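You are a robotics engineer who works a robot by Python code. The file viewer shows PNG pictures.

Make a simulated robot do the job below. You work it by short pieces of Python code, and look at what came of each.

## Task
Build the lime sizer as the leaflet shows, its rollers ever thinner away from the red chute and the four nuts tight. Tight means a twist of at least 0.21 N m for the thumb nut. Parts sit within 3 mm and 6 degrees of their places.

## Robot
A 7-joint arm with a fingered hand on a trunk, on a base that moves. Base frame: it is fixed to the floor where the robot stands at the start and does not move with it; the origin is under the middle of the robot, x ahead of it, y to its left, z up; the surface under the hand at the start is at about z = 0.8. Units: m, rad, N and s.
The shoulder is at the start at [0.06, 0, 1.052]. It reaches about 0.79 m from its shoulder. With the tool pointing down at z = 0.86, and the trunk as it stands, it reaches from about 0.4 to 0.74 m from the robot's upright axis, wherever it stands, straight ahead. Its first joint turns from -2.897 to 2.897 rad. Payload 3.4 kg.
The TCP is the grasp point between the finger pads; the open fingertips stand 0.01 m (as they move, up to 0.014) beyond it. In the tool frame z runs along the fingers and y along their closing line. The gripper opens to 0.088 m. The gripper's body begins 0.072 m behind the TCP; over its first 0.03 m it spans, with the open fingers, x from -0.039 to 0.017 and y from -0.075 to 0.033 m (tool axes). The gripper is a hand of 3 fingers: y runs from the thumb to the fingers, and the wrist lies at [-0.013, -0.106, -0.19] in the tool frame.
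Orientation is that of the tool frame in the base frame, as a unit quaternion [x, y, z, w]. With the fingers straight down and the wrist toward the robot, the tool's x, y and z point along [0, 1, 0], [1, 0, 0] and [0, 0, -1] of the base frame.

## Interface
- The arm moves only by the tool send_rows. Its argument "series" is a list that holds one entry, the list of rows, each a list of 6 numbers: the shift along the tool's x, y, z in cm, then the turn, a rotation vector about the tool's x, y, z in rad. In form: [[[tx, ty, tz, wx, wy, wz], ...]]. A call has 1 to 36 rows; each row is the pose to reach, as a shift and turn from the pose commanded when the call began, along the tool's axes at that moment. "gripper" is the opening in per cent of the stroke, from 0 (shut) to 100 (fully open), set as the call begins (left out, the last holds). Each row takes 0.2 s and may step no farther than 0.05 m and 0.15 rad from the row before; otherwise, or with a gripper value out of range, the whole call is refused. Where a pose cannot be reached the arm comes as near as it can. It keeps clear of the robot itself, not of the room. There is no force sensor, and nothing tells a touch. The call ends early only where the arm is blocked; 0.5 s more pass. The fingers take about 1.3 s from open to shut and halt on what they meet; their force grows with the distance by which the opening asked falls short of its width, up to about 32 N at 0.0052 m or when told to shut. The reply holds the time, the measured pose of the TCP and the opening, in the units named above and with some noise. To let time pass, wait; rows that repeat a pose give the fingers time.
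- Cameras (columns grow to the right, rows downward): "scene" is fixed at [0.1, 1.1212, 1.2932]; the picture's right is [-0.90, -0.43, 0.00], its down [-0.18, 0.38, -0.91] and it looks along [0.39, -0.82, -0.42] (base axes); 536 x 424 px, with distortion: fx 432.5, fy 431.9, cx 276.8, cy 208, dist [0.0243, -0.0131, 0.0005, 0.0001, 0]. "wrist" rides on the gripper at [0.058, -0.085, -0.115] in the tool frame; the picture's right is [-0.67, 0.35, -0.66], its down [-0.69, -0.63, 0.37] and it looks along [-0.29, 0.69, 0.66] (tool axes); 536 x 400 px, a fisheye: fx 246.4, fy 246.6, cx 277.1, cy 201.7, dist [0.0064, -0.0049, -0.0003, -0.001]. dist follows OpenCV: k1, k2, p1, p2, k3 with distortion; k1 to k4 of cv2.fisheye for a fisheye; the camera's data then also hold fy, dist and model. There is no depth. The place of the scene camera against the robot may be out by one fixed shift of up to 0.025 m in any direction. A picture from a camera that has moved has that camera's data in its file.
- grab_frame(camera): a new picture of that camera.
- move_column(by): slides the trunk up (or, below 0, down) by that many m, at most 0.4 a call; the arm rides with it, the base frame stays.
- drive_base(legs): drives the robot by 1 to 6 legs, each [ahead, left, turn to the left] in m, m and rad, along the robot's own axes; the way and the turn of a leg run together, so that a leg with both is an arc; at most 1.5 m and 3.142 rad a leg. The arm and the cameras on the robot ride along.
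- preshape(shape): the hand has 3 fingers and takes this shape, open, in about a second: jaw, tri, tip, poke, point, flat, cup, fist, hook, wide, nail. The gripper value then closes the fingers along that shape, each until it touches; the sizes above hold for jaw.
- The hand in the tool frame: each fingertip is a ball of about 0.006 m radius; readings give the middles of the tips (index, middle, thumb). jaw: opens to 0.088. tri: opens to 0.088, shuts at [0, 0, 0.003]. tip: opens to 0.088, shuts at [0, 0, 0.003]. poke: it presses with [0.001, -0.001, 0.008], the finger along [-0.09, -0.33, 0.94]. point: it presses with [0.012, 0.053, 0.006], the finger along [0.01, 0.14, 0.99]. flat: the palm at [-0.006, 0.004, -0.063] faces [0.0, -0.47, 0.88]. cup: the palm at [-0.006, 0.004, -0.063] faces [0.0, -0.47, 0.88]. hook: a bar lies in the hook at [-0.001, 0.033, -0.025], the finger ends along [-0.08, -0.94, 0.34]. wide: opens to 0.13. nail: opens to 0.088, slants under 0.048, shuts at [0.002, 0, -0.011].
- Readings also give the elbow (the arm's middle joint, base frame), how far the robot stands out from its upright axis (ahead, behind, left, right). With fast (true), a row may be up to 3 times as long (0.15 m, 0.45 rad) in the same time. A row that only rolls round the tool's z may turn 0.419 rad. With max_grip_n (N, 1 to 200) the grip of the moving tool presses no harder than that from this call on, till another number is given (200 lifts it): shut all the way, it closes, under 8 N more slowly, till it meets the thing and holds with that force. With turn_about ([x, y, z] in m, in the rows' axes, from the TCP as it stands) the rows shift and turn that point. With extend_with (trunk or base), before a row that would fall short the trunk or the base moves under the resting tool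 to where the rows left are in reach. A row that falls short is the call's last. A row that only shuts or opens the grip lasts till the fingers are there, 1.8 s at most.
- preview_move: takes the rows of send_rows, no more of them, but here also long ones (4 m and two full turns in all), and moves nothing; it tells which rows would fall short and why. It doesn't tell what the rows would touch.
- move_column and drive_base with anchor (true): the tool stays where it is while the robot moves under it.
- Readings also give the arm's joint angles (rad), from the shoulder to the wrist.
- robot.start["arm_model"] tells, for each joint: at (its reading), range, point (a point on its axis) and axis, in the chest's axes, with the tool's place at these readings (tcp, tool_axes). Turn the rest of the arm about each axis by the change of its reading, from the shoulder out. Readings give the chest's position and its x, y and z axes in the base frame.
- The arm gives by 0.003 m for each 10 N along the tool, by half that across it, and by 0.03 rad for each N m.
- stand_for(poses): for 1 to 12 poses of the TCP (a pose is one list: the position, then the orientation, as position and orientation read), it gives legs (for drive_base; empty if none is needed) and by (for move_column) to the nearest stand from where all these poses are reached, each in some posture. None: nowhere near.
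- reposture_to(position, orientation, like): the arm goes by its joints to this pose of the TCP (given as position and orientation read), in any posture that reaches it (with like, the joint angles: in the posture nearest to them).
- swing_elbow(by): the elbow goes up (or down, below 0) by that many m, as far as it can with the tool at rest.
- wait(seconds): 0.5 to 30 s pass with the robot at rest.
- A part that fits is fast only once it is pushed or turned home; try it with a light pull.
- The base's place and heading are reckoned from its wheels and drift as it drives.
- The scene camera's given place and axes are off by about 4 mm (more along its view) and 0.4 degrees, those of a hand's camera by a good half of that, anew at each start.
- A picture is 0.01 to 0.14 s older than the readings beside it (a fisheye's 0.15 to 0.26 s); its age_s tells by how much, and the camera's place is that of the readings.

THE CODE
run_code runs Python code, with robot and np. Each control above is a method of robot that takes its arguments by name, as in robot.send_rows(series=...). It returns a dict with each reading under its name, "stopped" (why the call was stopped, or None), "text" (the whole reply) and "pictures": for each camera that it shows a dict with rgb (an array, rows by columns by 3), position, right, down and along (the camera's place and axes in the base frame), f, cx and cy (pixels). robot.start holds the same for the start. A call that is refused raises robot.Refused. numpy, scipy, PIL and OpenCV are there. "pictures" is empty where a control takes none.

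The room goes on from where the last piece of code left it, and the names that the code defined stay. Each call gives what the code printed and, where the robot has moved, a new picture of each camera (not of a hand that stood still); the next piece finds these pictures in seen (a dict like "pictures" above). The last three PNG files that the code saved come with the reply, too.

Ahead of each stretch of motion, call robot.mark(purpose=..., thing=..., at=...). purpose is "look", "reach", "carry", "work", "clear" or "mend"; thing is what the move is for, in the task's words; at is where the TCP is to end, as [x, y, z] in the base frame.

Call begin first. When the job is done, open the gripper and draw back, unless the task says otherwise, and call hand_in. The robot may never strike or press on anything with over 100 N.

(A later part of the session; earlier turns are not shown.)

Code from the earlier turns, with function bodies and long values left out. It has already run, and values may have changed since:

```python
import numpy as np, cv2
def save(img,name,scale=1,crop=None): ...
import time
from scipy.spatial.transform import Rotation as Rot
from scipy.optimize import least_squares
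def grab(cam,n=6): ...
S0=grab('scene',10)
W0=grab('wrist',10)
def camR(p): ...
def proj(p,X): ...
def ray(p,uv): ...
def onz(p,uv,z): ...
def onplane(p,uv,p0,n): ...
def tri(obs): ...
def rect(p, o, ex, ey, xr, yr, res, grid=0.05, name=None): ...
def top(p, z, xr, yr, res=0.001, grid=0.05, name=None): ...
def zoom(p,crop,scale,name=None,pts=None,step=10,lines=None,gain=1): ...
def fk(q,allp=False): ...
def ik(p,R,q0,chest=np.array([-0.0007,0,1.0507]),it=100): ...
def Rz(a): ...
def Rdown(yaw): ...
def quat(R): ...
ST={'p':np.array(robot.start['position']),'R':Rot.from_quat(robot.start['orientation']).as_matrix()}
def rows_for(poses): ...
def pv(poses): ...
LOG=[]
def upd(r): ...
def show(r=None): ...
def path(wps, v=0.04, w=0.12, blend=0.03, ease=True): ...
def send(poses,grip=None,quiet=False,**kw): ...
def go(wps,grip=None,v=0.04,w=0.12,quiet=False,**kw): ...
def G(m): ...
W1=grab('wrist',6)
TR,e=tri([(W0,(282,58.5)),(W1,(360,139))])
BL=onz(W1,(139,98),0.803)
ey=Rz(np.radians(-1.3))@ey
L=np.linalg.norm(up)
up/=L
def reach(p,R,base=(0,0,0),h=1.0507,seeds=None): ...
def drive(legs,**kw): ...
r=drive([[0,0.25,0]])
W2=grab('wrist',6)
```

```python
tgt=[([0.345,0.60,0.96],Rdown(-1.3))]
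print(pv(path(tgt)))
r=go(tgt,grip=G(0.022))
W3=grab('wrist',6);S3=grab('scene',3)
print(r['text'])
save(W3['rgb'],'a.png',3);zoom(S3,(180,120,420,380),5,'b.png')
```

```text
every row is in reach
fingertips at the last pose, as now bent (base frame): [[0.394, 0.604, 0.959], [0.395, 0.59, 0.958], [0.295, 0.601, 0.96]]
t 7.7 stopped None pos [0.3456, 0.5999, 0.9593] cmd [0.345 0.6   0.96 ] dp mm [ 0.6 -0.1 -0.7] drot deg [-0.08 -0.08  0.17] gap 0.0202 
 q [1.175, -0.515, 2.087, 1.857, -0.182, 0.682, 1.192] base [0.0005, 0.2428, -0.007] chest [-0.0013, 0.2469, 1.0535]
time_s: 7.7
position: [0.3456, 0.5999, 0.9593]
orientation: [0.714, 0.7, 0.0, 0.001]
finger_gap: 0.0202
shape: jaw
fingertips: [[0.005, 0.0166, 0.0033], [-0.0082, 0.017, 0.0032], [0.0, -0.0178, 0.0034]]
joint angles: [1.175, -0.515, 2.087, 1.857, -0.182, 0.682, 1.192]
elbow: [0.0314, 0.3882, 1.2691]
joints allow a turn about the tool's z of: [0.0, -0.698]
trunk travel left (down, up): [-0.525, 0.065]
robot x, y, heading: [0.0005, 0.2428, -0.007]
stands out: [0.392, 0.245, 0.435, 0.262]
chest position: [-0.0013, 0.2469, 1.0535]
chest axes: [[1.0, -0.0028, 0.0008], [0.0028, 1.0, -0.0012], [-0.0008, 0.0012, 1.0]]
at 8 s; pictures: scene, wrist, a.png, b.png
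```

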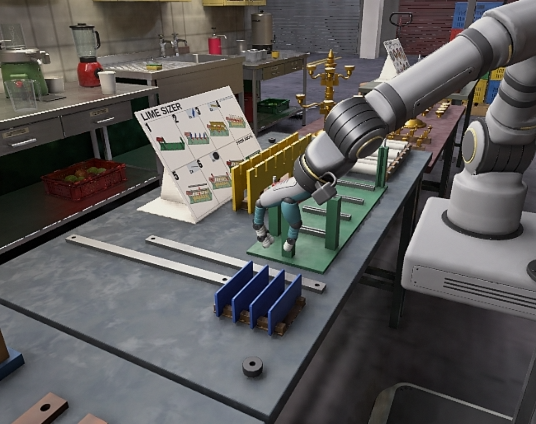

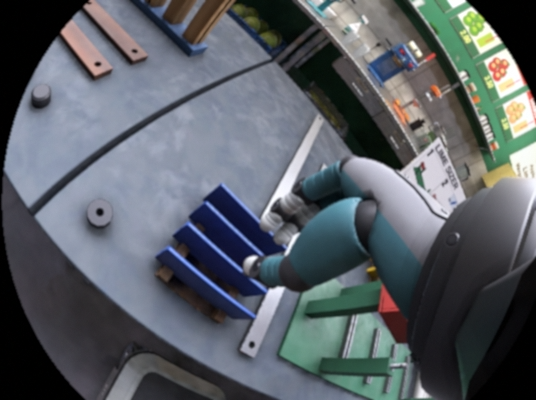

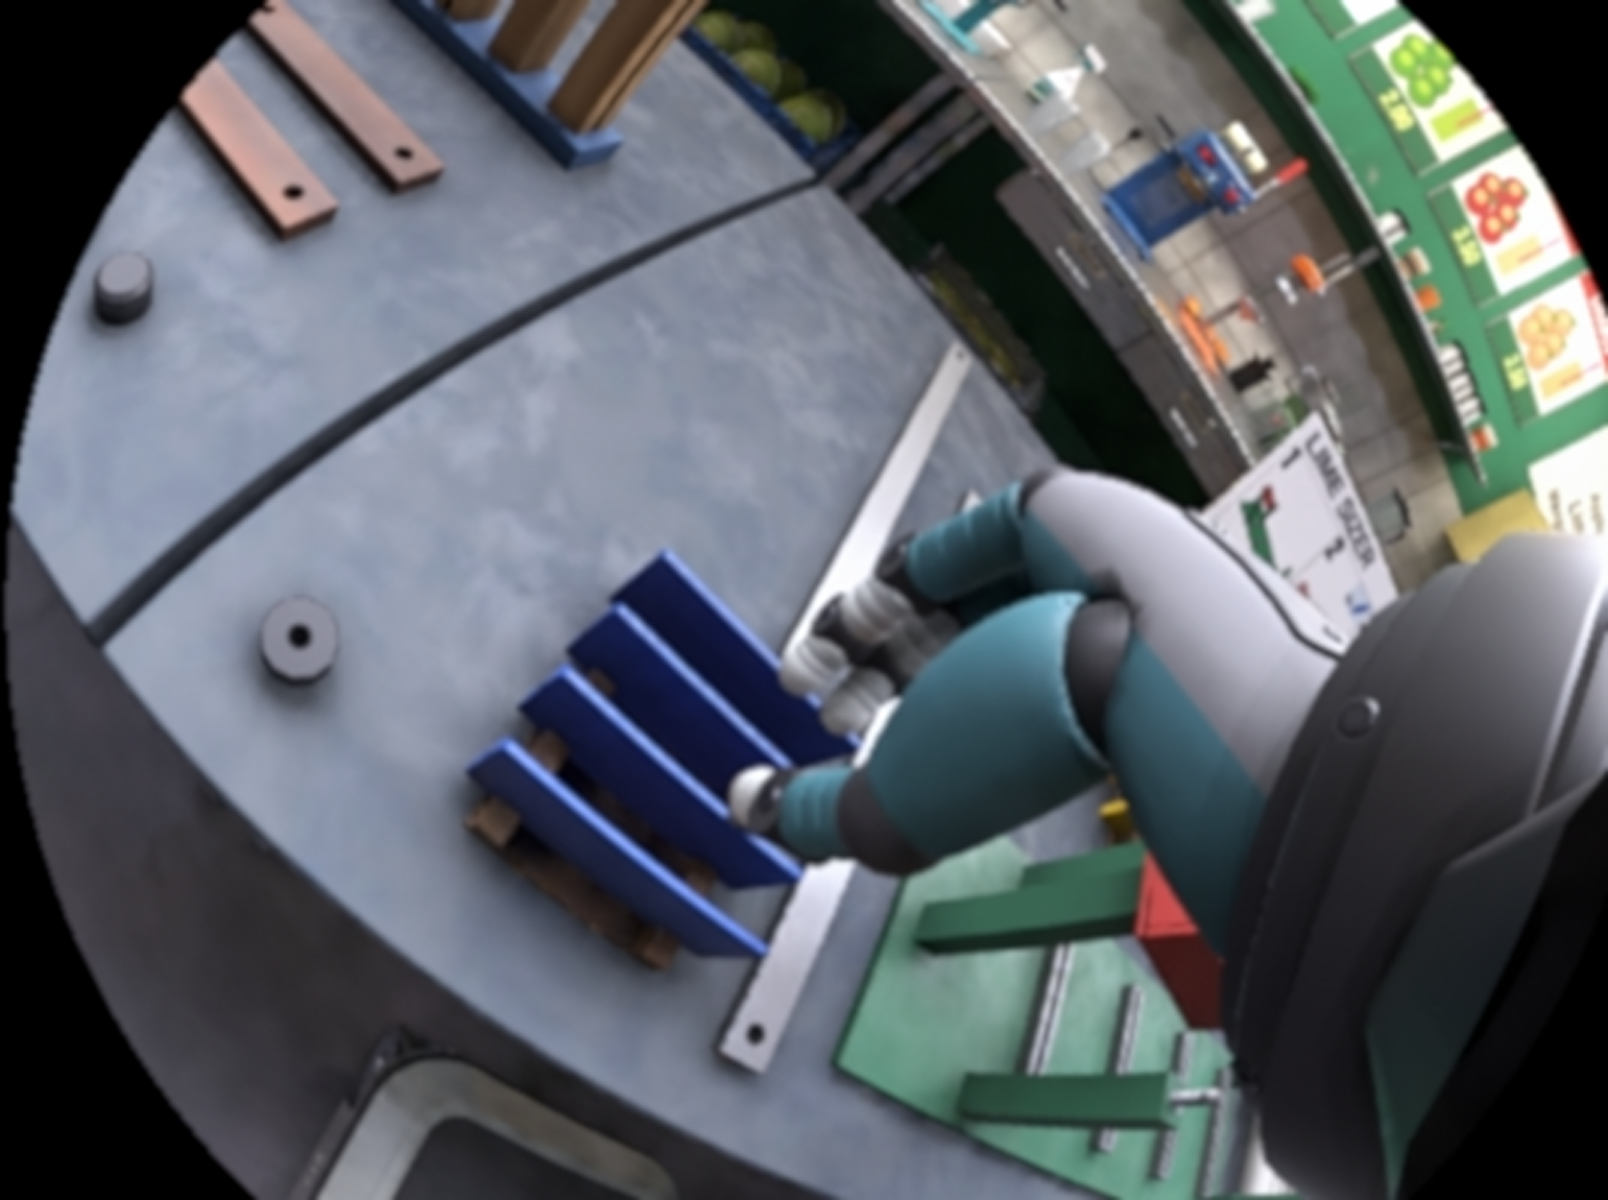

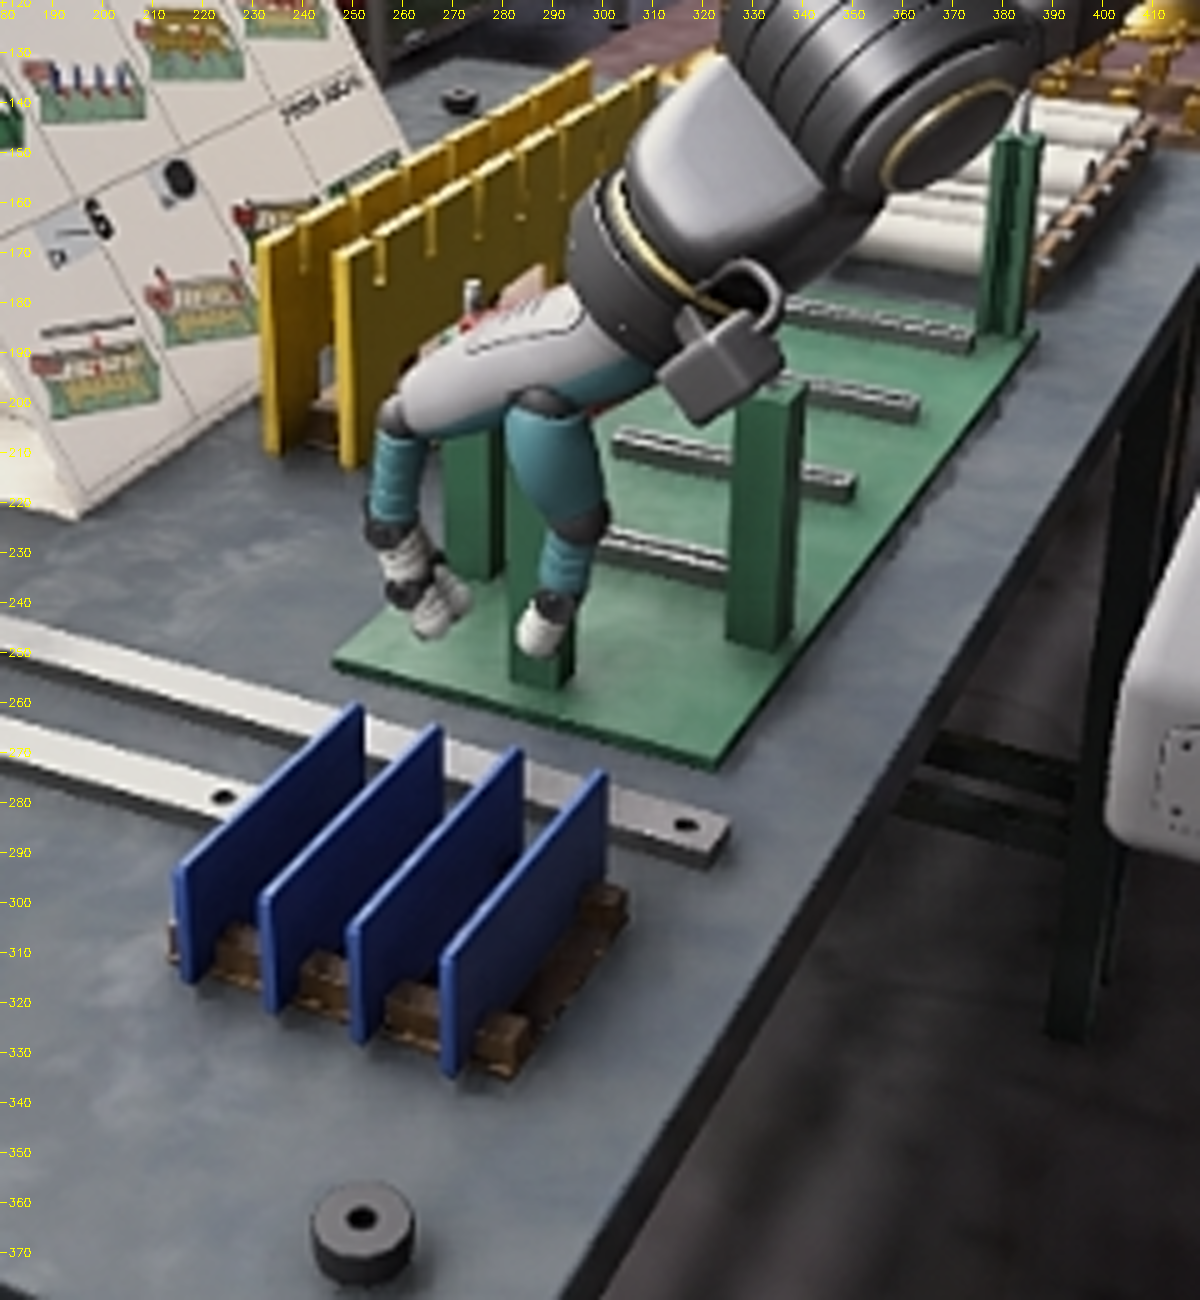

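```python
zoom(W2,(20,170,240,370),6,'a.png')
zoom(W2,(160,280,370,400),6,'b.png')
zoom(W3,(140,170,420,400),5,'c.png')
```

```text
at 8 s; pictures: a.png, b.png, c.png
```

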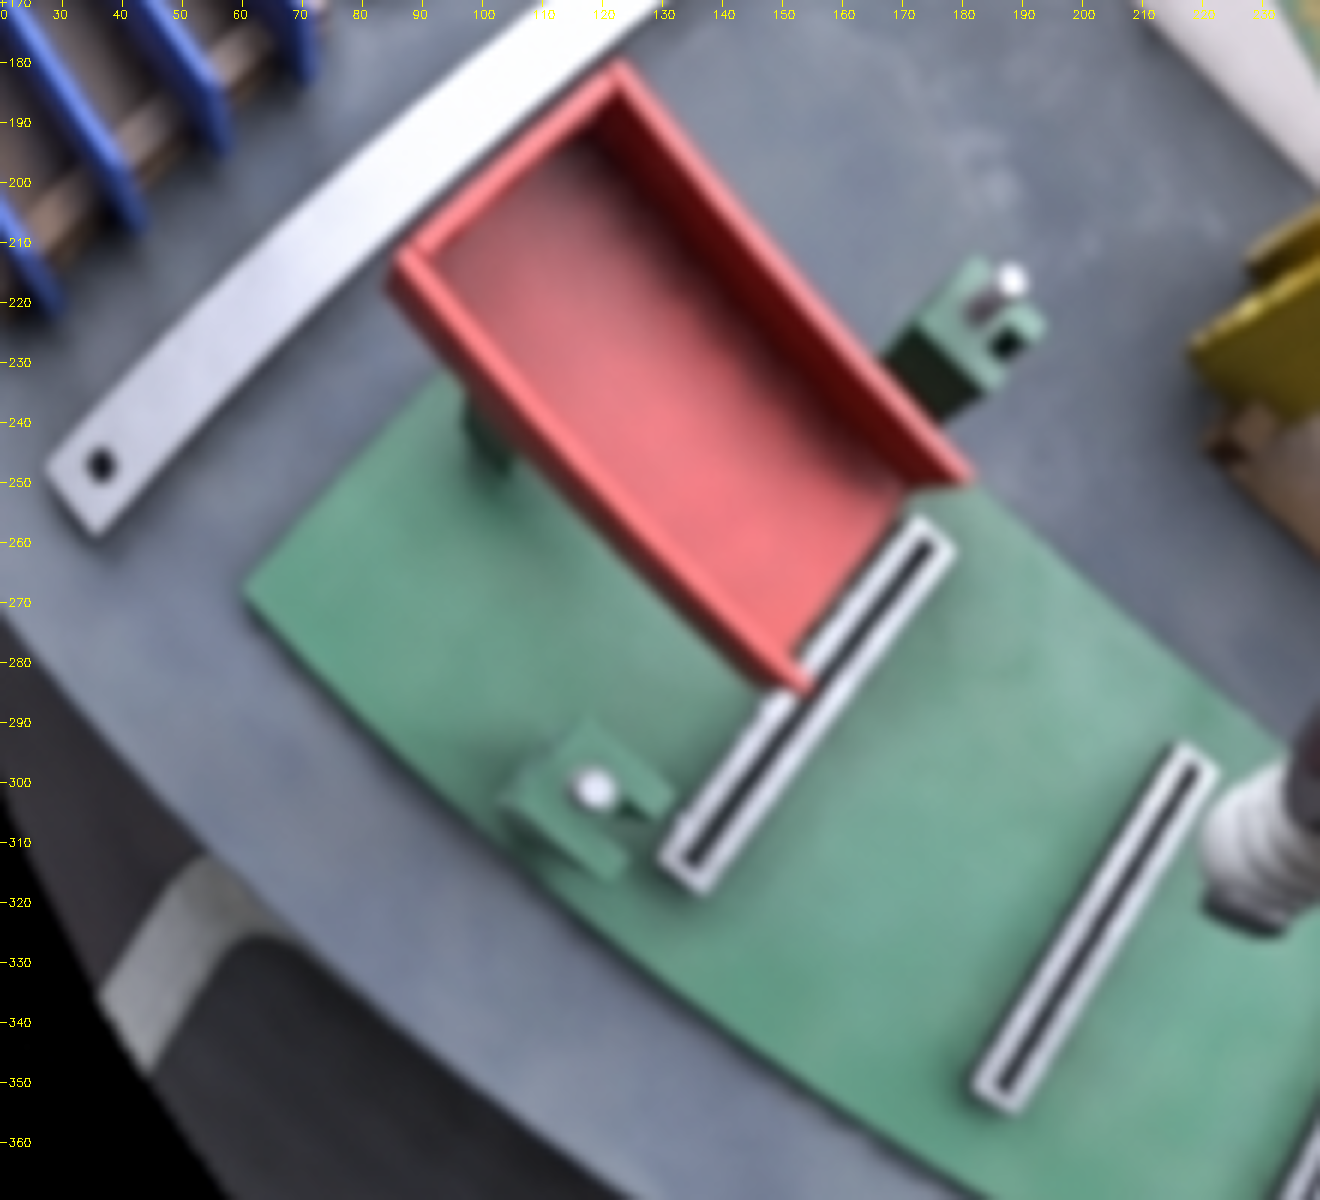

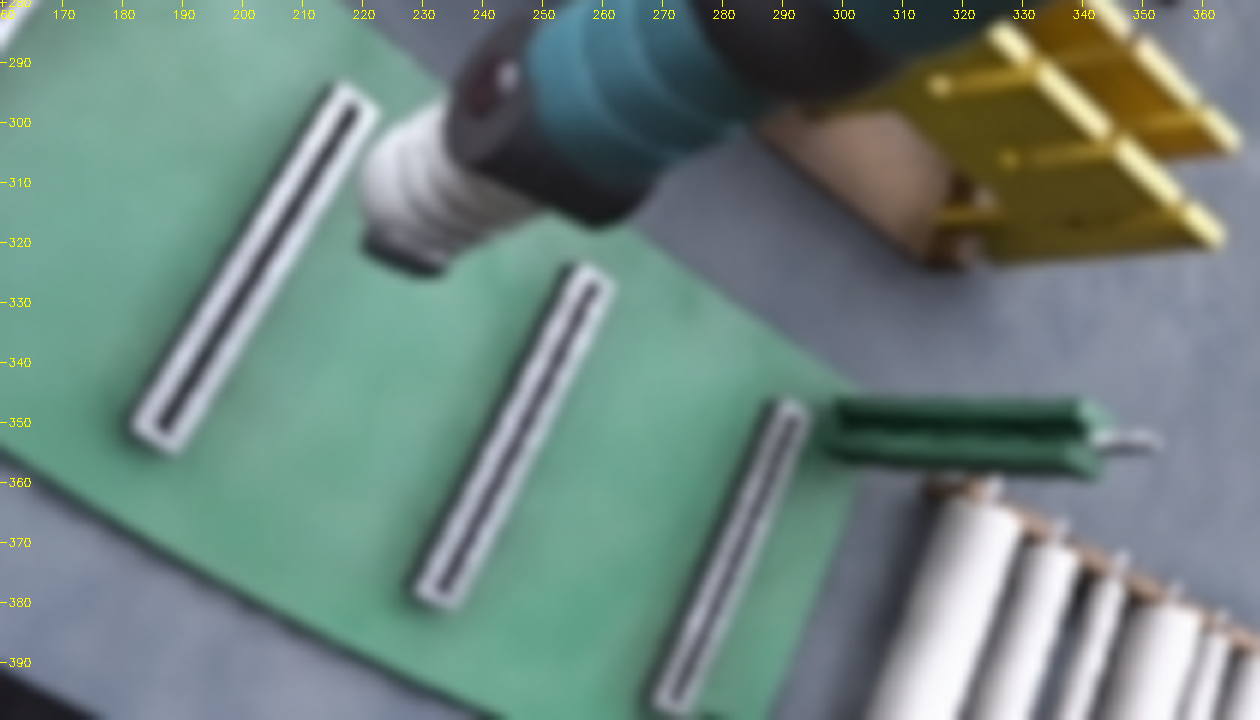

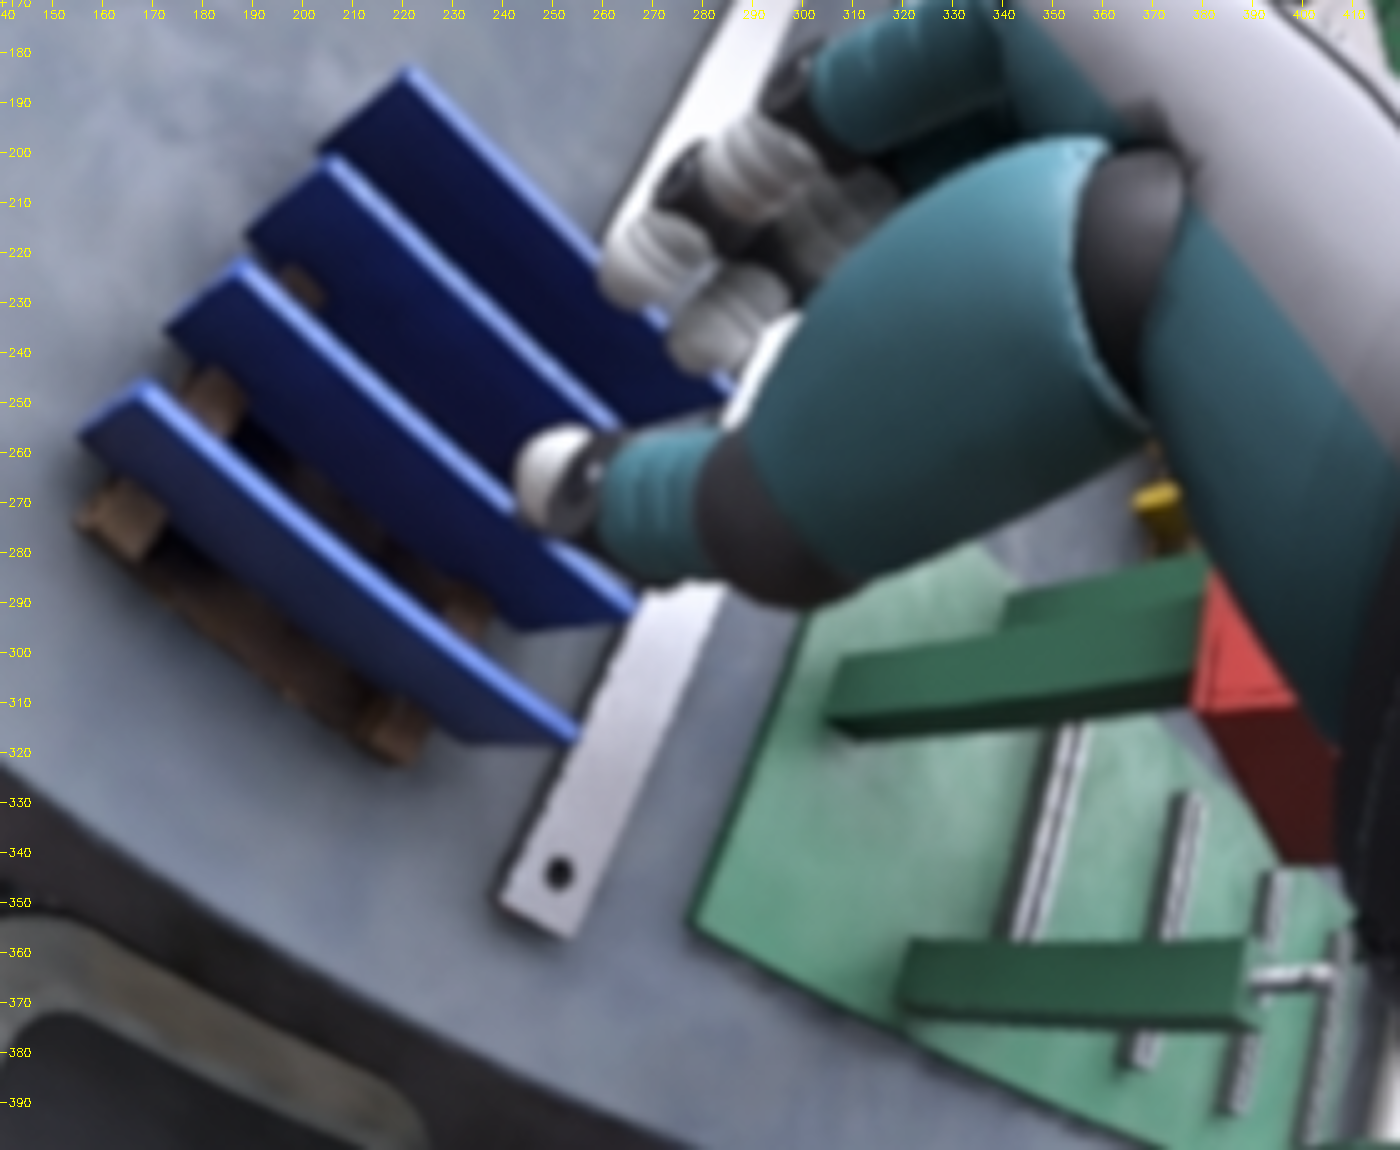

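```python
zoom(W1,(0,20,180,280),5,'a.png')
zoom(W1,(100,230,260,400),7,'b.png')
zoom(S3,(205,205,335,345),9,'c.png')
```

```text
at 8 s; pictures: a.png, b.png, c.png
```

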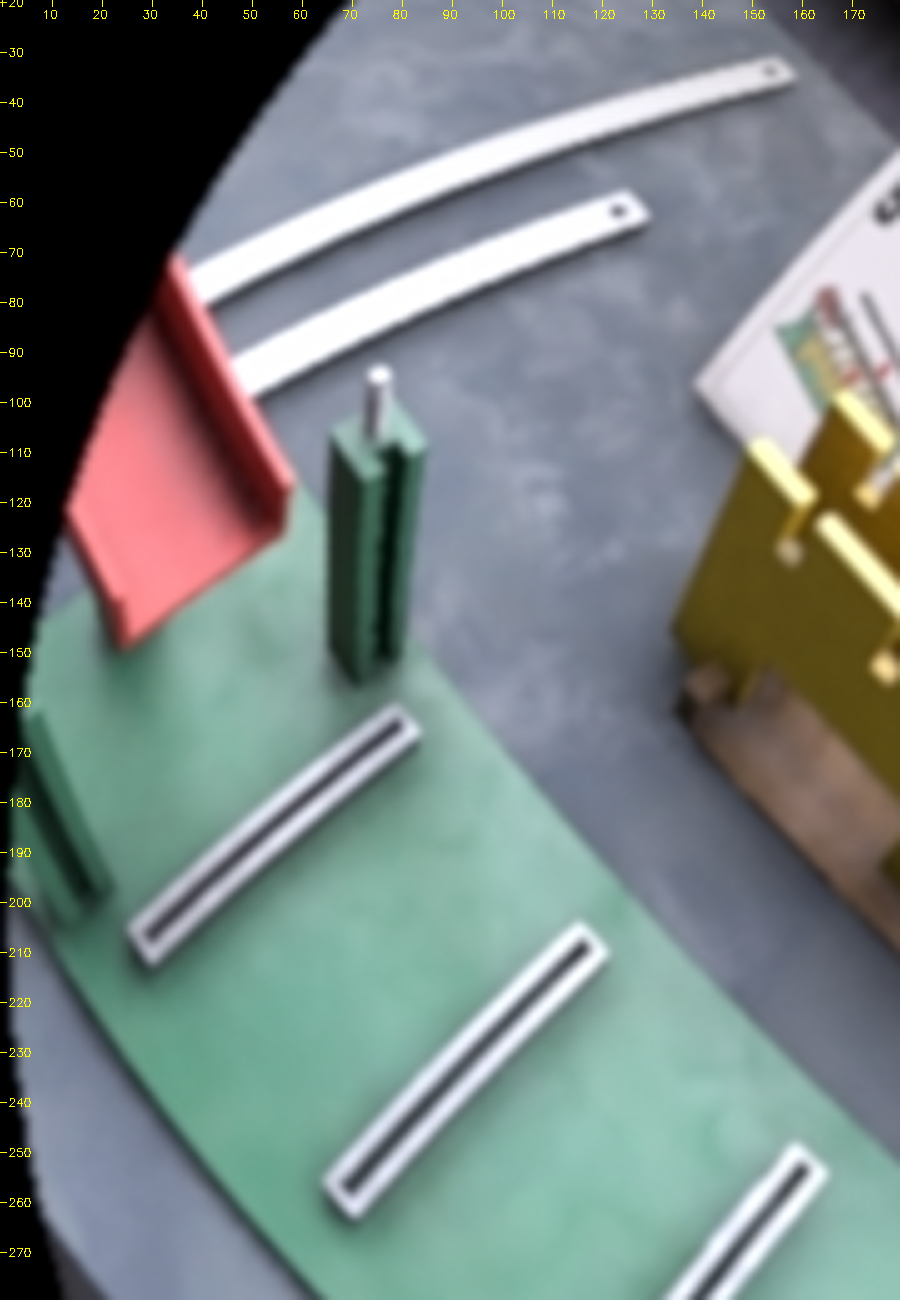

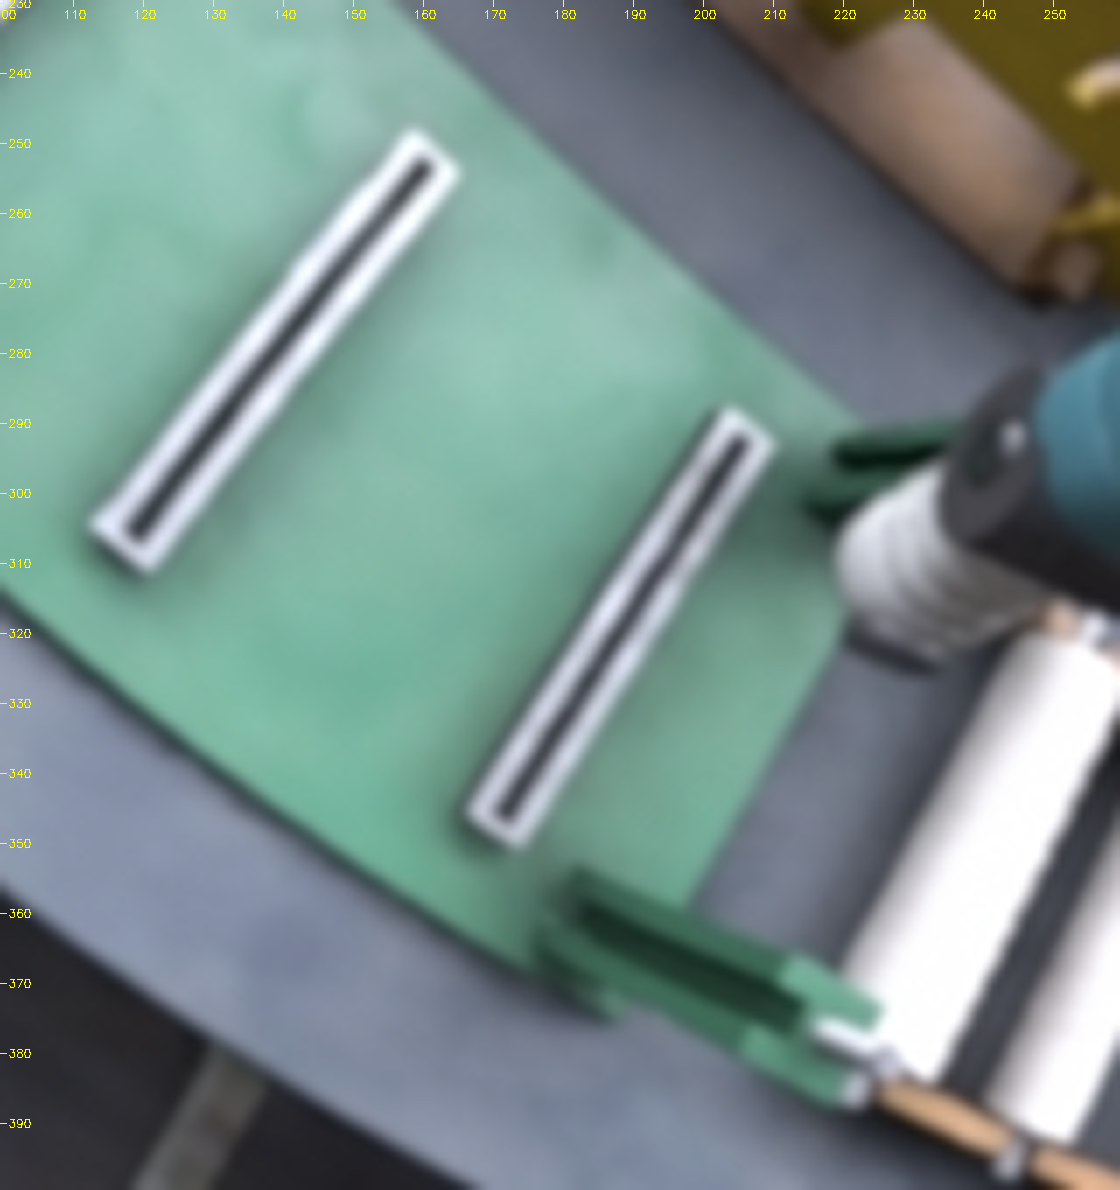

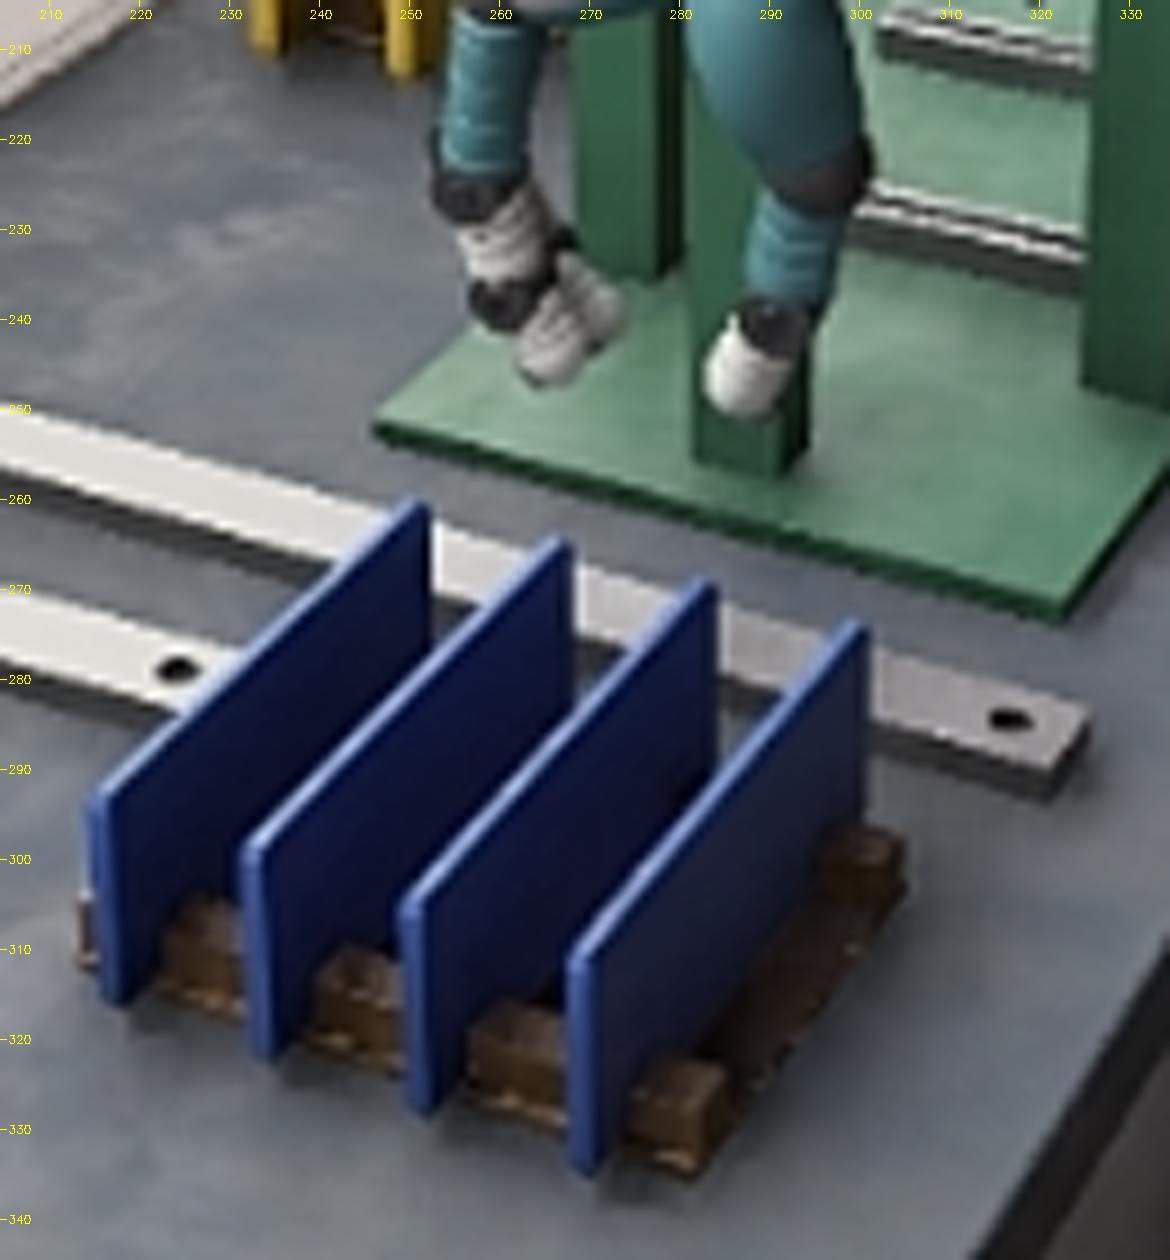

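```python
def Z(off,s): return lambda X,Y:((X+.5)/s-.5+off[0],(Y+.5)/s-.5+off[1])
# nominal mount
Ms=[];
for W,r in ((W1,LOG[0]),(W2,LOG[1]),(W3,LOG[2])):
    Rt=Rot.from_quat(r['orientation']).as_matrix();Ms.append((Rt.T@(W['position']-r['position']),Rt.T@camR(W).T))
MT=np.mean([m[0] for m in Ms],0);MR=Rot.from_matrix([m[1] for m in Ms]).mean().as_matrix()
print([m[0] for m in Ms],MR.T)
PAR={};PRI={}
def par(n,v,s=None,reset=False):
    if n not in PAR or reset: PAR[n]=np.atleast_1d(np.array(v,float)).copy()
    PRI[n]=(np.atleast_1d(np.array(v,float)).copy(),np.ones(len(PAR[n]))*(1.0 if s is None else np.array(s,float)))
par('he',np.zeros(6),[.002]*3+[.005]*3);par('sc',np.zeros(6),[.02]*3+[.008]*3)
par('st0',np.zeros(4),[.005,.005,.005,.001]);par('st1',np.zeros(4),1e-6)
VIEW={}
def addview(n,p,st):
    VIEW[n]=dict(p=p,st=st)
    if p['model']=='fisheye': par('v_'+n,np.zeros(6),[.0006]*3+[.0015]*3)
def stT(P,st):
    s=P['st%d'%st];c=np.array([0.42,0.13,0]);R=Rz(s[2]);return R,c-R@c+[s[0],s[1],s[3]]
def toolpose(n,P=PAR):
    V=VIEW[n];p=V['p'];Rt=camR(p).T@MR.T;t=p['position']-Rt@MT
    d=P['v_'+n];Rt=Rot.from_rotvec(d[3:]).as_matrix()@Rt;t=t+d[:3]
    R,o=stT(P,V['st']);return R@t+o,R@Rt
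def mkcam(p,pos,Rc):
    q={k:p[k] for k in('f','fy','cx','cy','dist','model','rgb')};q.update(position=pos,right=Rc[:,0],down=Rc[:,1],along=Rc[:,2]);return q
def toolcam(p,P=PAR):
    return mkcam(p,MT+P['he'][:3],Rot.from_rotvec(P['he'][3:]).as_matrix()@MR)
def scam(p,P=PAR):
    return mkcam(p,S0['position']+P['sc'][:3],Rot.from_rotvec(P['sc'][3:]).as_matrix()@camR(S0).T)
def cam(n,P=PAR):
    V=VIEW[n];p=V['p']
    if p['model']!='fisheye': return scam(p,P)
    t,Rt=toolpose(n,P)
    return mkcam(p,t+Rt@(MT+P['he'][:3]),Rt@Rot.from_rotvec(P['he'][3:]).as_matrix()@MR)
OBS=[] # (view, fn(P)->xyz, uv, sigma, label)
def ob(view,fn,uv,s=0.5,label=None):
    if isinstance(fn,str):
        nm=fn;label=nm;fn=lambda P,nm=nm:P[nm]
    OBS.append((view,fn,np.array(uv,float),s,label))
EXTRA=[]
def solve(free=None,obs=None,extra=None,verbose=True,thr=1.0):
    obs=OBS if obs is None else obs;extra=EXTRA if extra is None else extra
    free=list(PAR) if free is None else free
    ix=np.cumsum([0]+[len(PAR[n]) for n in free])
    def un(x):
        P=dict(PAR)
        for i,n in enumerate(free):P[n]=x[ix[i]:ix[i+1]]
        return P
    byv={}
    for o in obs: byv.setdefault(o[0],[]).append(o)
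    def res(x,raw=False):
        P=un(x);out=[];rw=[]
        for v,os in byv.items():
            c=toolcam(W0,P) if v=='tool' else cam(v,P)
            d=proj(c,np.array([o[1](P) for o in os]))-np.array([o[2] for o in os])
            e=(d/np.array([o[3] for o in os])[:,None]).ravel();out.append(np.sign(e)*np.sqrt(8*(np.sqrt(1+e*e/4)-1)));rw+=list(zip(os,d))
        for f in extra: out.append(np.ravel(f(P)))
        for n in free: out.append((P[n]-PRI[n][0])/PRI[n][1])
        return rw if raw else np.concatenate(out)
    x0=np.concatenate([PAR[n] for n in free])
    s=least_squares(res,x0,x_scale=1e-3,method='trf',max_nfev=30)
    PAR.update({k:v.copy() for k,v in un(s.x).items()})
    sd=np.sqrt(np.diag(np.linalg.pinv(s.jac.T@s.jac)));SD.update({n:sd[ix[i]:ix[i+1]] for i,n in enumerate(free)})
    rw=res(s.x,True)
    if verbose and rw:
        print('rms',np.sqrt(np.mean([d@d for o,d in rw])/2))
        for o,d in rw:
            if np.linalg.norm(d)>thr:print('  ',o[0],o[4],np.round(o[2],1),np.round(d,1))
SD={}
def pp(*ns):
    for n in ns:print(n,PAR[n],'+-',SD.get(n))
for n,p,st in(('W0',W0,0),('W1',W1,0),('W2',W2,1),('W3',W3,1),('S',S0,1)):addview(n,p,st)
par('F',[0.413,0.127,-0.025]);par('slot',[0.066,0.0085,0.818]);par('slotv',[0.157,0.05,-0.055,-0.16]);par('stud',[0.072,0.2,0.96]);par('plate',[0.091,0.3,-0.222,0.806])
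def FW(P,u,v,z):
    f=P['F'];c,s=np.cos(f[2]),np.sin(f[2]);return np.array([f[0]+c*u-s*v,f[1]+s*u+c*v,z])
def slotc(i,su,sv): return lambda P:FW(P,su*P['slot'][0],P['slotv'][i-1]+sv*P['slot'][1],P['slot'][2])
def studp(su,sv): return lambda P:FW(P,su*P['stud'][0],sv*P['stud'][1],P['stud'][2])
def platec(su,sv): return lambda P:FW(P,su*P['plate'][0],P['plate'][1] if sv>0 else P['plate'][2],P['plate'][3])
def so(v,i,pts,z=None,s=0.5):
    for (su,sv),uv in zip([(1,1),(1,-1),(-1,1),(-1,-1)],pts):
        if uv is not None: ob(v,slotc(i,su,sv),z(*uv) if z else uv,s,'slot%d %d %d'%(i,su,sv))
so('W0',4,[(101.8,195.7),(107.3,201.7),(50.8,244.7),None]);so('W0',3,[(68.3,153.8),(72.8,159.3),(16.3,197),(21,203.5)]);so('W0',2,[(43,116.8),(47,122),None,None])
z=Z((0,20),5);so('W1',1,[(398,703),(423,733),(127,933),(150,970)],z);so('W1',2,[(581,921),(611,953),(324,1183),(354,1222)],z)
ob('W1',studp(1,1),z(379,373),.4,'stud++')
for n,v in dict(bA1=[.325,.48,.808],bA2=[.74,.47,.808],bB1=[.495,.54,.808],bB2=[.91,.54,.808],n1=[.345,.715,.815]).items():par(n,v)
ob('W1','bA2',z(618,211),.3);ob('W1','bB2',z(771,71),.3)
z=Z((100,230),7);so('W1',3,[(414,127),(462,172),(88,524),(149,579)],z);so('W1',4,[(731,403),(778,443),(464,812),(519,851)],z)
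ob('W0',studp(1,-1),(135.2,180.7),.3,'stud+-');ob('W0',studp(-1,-1),(58.2,255.2),.3,'stud--');ob('W0',platec(1,-1),(133.7,214),.7,'pl+-');ob('W0',platec(-1,-1),(68.7,285.5),.7,'pl--')
z=Z((20,170),6);so('W2',1,[(920,511),(958,549),(656,854),(703,897)],z);so('W2',2,[(1184,739),(1221,770),(972,1084),(1016,1116)],z)
ob('W2',studp(1,1),z(1012,280),.3,'stud++');ob('W2',studp(-1,1),z(596,790),.3,'stud-+');ob('W2','bA1',z(101,466),.2);ob('W2',platec(-1,1),z(241,588),.5,'pl-+')
z=Z((160,280),6);so('W2',3,[(580,259),(618,287),(414,591),(453,612)],z);so('W2',4,[(784,396),(810,416),(654,701),None],z);ob('W2',studp(1,-1),z(1154,441),.6,'stud+-')
z=Z((0,0),3);ob('W2','bB1',z(251,475),.3);ob('W2','bB2',z(614,252),.3);ob('W2','bA2',z(551,376),.3);ob('W3','n1',z(299,636),.3);ob('W3','bB2',z(960,354),.5)
z=Z((140,170),5);ob('W3','bA1',z(559,874),.2);ob('W3',platec(-1,1),z(695,922),.5,'pl-+');ob('W3',studp(-1,1),z(1333,973),.7,'stud-+')
for i in range(4):par('d%d'%i,[.35+.037*i,.59,-.02])
par('div',[.06,.856])
def divp(i,sv): return lambda P:np.r_[P['d%d'%i][:2]+sv*P['div'][0]*np.array([-np.sin(P['d%d'%i][2]),np.cos(P['d%d'%i][2])]),P['div'][1]]
for i,uv in enumerate([(139,385),(238,261),(326,158),(405,70)]):ob('W3',divp(i,1),z(*uv),.5,'div%d+'%i)
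ob('W3',divp(0,-1),z(580,737),.5,'div0-');ob('W3',divp(1,-1),z(640,611),.8,'div1-')
ft=np.array(LOG[2]['fingertips'])
for k,uv in zip(range(3),[(648,268),(714,338),(560,472)]): ob('tool',lambda P,k=k,ft=ft:ft[k],z(*uv),1.5,'tip%d'%k)
z=Z((205,205),9)
for i,(a,b) in enumerate([((580,958),(856,620)),((412,903),(705,577)),((252,848),(562,538)),((100,797),(419,500))]):
    ob('S',divp(i,1),z(*a),.4,'div%d+'%i);ob('S',divp(i,-1),z(*b),.4,'div%d-'%i)
ob('S','bA1',z(1009,719),.2);ob('S','bB1',z(177,669),.2);ob('S',platec(-1,1),z(1061,605),.4,'pl-+');ob('S',platec(1,1),z(372,421),.4,'pl++')
def tipw(v,k,ft): 
    def f(P):
        t,R=toolpose(v,P);return t+R@ft[k]
    return f
for k,uv in zip(range(3),[(548,357),(595,316),(742,382)]):ob('S',tipw('W3',k,ft),z(*uv),.7,'tip%d'%k)
z=Z((50,210),6);ob('S','bA2',z(618,171),.3);ob('S','bB2',z(142,163),.3);ob('S','n1',z(1214,921),.3)
z=Z((240,165),11);ob('S',studp(1,1),z(380,125),.4,'stud++');ob('S',studp(-1,1),z(1038,247),.4,'stud-+')
so('S',2,[(684,466),None,(1209,570),(1230,546)],z,.6);so('S',3,[(861,310),None,(1353,396),None],z,.6)
z=Z((310,120),12);ob('S',studp(1,-1),z(331,154),.5,'stud+-');ob('S',studp(-1,-1),z(903,222),.5,'stud--');ob('S',platec(-1,-1),z(934,786),.5,'pl--')
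ob('W0','bA2',Z((60,0),6)(128,129),.5)
t=time.time();solve();print(time.time()-t)
pp(*[n for n in PAR])
```

```text
[array([ 0.0585, -0.085 , -0.1154]), array([ 0.0585, -0.0852, -0.1148]), array([ 0.0574, -0.0841, -0.1141])] [[-0.6701  0.3486 -0.6553]
 [-0.6851 -0.6304  0.3651]
 [-0.2858  0.6936  0.6612]]
rms 0.4305563232863998
   W3 stud-+ [406.2 364.2] [0.5 0.9]
   tool tip0 [269.2 223.2] [-1.6 -0.4]
   tool tip1 [282.4 237.2] [-1.6 -2.4]
   tool tip2 [251.6 264. ] [0.2 3.3]
   S tip0 [265.4 244.2] [ 0.7 -1. ]
3.0228781700134277
he [ 0.0007 -0.0027 -0.0019  0.0032 -0.0048  0.001 ] +- [0.0009 0.0009 0.0011 0.0018 0.0018 0.0022]
sc [-0.0076  0.0048  0.0004  0.0067 -0.0008  0.    ] +- [0.0021 0.0024 0.0023 0.0018 0.0022 0.0024]
st0 [ 0.0001  0.0025 -0.0004 -0.0005] +- [0.0013 0.0014 0.002  0.0008]
st1 [ 0. -0.  0.  0.] +- [0. 0. 0. 0.]
v_W0 [-0.0003 -0.0002 -0.0002 -0.0008  0.0012 -0.0005] +- [0.0005 0.0005 0.0005 0.0013 0.0013 0.0012]
v_W1 [ 0.0003  0.0002 -0.     -0.      0.0001  0.0009] +- [0.0005 0.0005 0.0005 0.0013 0.0013 0.0013]
v_W2 [ 0.0003  0.0003  0.0003  0.0014 -0.0004 -0.0001] +- [0.0005 0.0006 0.0005 0.0013 0.0012 0.0013]
v_W3 [-0.0002 -0.0003 -0.0001 -0.001  -0.0007 -0.0005] +- [0.0005 0.0006 0.0005 0.0014 0.0014 0.0013]
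F [ 0.408   0.1261 -0.0296] +- [0.0013 0.0013 0.0024]
slot [0.0643 0.0081 0.8189] +- [0.0002 0.0002 0.0015]
slotv [ 0.1608  0.0533 -0.0538 -0.1613] +- [0.0006 0.0005 0.0005 0.0007]
stud [0.07   0.2021 0.9509] +- [0.0003 0.0006 0.0013]
plate [ 0.0894  0.2987 -0.2175  0.806 ] +- [0.0005 0.001  0.0011 0.0015]
bA1 [0.3206 0.4777 0.8095] +- [0.001  0.0012 0.0013]
bA2 [0.7263 0.4659 0.8081] +- [0.0016 0.0015 0.0017]
bB1 [0.4898 0.537  0.8095] +- [0.0012 0.0013 0.0014]
bB2 [0.8968 0.5376 0.8074] +- [0.0022 0.0017 0.0019]
n1 [0.3334 0.7115 0.8167] +- [0.0011 0.0012 0.0015]
d0 [ 0.3415  0.5764 -0.0275] +- [0.001  0.0011 0.0058]
d1 [ 0.3755  0.5756 -0.0298] +- [0.0011 0.0012 0.0071]
d2 [ 0.4089  0.5745 -0.0331] +- [0.0012 0.0012 0.0086]
d3 [ 0.4428  0.5733 -0.0259] +- [0.0012 0.0012 0.0091]
div [0.0592 0.8534] +- [0.0004 0.0014]
at 8 s; pictures: none, as the robot has not moved
```

```python
z1=Z((0,20),5);z2=Z((20,170),6);z3=Z((240,165),11)
def toF(X):
    f=PAR['F'];X=np.array(X,float);return np.r_[(Rz(-f[2])@(X-[f[0],f[1],0]))]
for nm,o in dict(lipfar=[('W1',z1(292,487)),('W2',z2(972,475)),('S',z3(612,122))],lipnear=[('W2',z2(815,688)),('S',z3(872,165))],backnear=[('W2',z2(395,258)),('S',z3(650,265))],floorfar=[('W1',z1(283,538)),('W2',z2(908,487))]).items():
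    X,e=tri([(cam(v),uv) for v,uv in o]);print(nm,X,toF(X),e)
YF=np.degrees(PAR['F'][2])
d=PAR['d0'];g=np.array([d[0]-0.0005,d[1],0.8455])
robot.mark(purpose='reach',thing='blue divider 1',at=g.tolist())
r=go([(g+[0,0,0.03],Rdown(YF),0.035),(g,None,0.015)],grip=G(0.016))
W4=grab('wrist',4);S4=grab('scene',2)
zoom(W4,(100,120,400,400),4,'a.png');zoom(S4,(205,225,335,345),9,'b.png')
```

```text
lipfar [0.442  0.3068 0.9521] [0.0286 0.1817 0.9521] [array([-0.2, -0.3]), array([0.3, 0.7]), array([-0.3,  0.1])]
lipnear [0.3859 0.3082 0.953 ] [-0.0274  0.1813  0.953 ] [array([-0.1,  0.2]), array([-0.1, -0. ])]
backnear [0.3868 0.4162 0.9724] [-0.0298  0.2894  0.9724] [array([ 0.2, -0.3]), array([0.2, 0.1])]
floorfar [0.4425 0.313  0.9223] [0.0289 0.1878 0.9223] [array([-0.1,  0.1]), array([ 0.1, -0.1])]
t 9.3 stopped None pos [0.3405, 0.5764, 0.8468] cmd [0.341  0.5764 0.8455] dp mm [-0.5 -0.   1.3] drot deg [-0.08  0.08 -0.09] gap 0.0161 
 q [1.286, -0.716, 2.246, 2.011, -0.15, 0.377, 1.332] base [0.0005, 0.2429, -0.007] chest [-0.0012, 0.247, 1.0528]
at 9 s; pictures: scene, wrist, a.png, b.png
```

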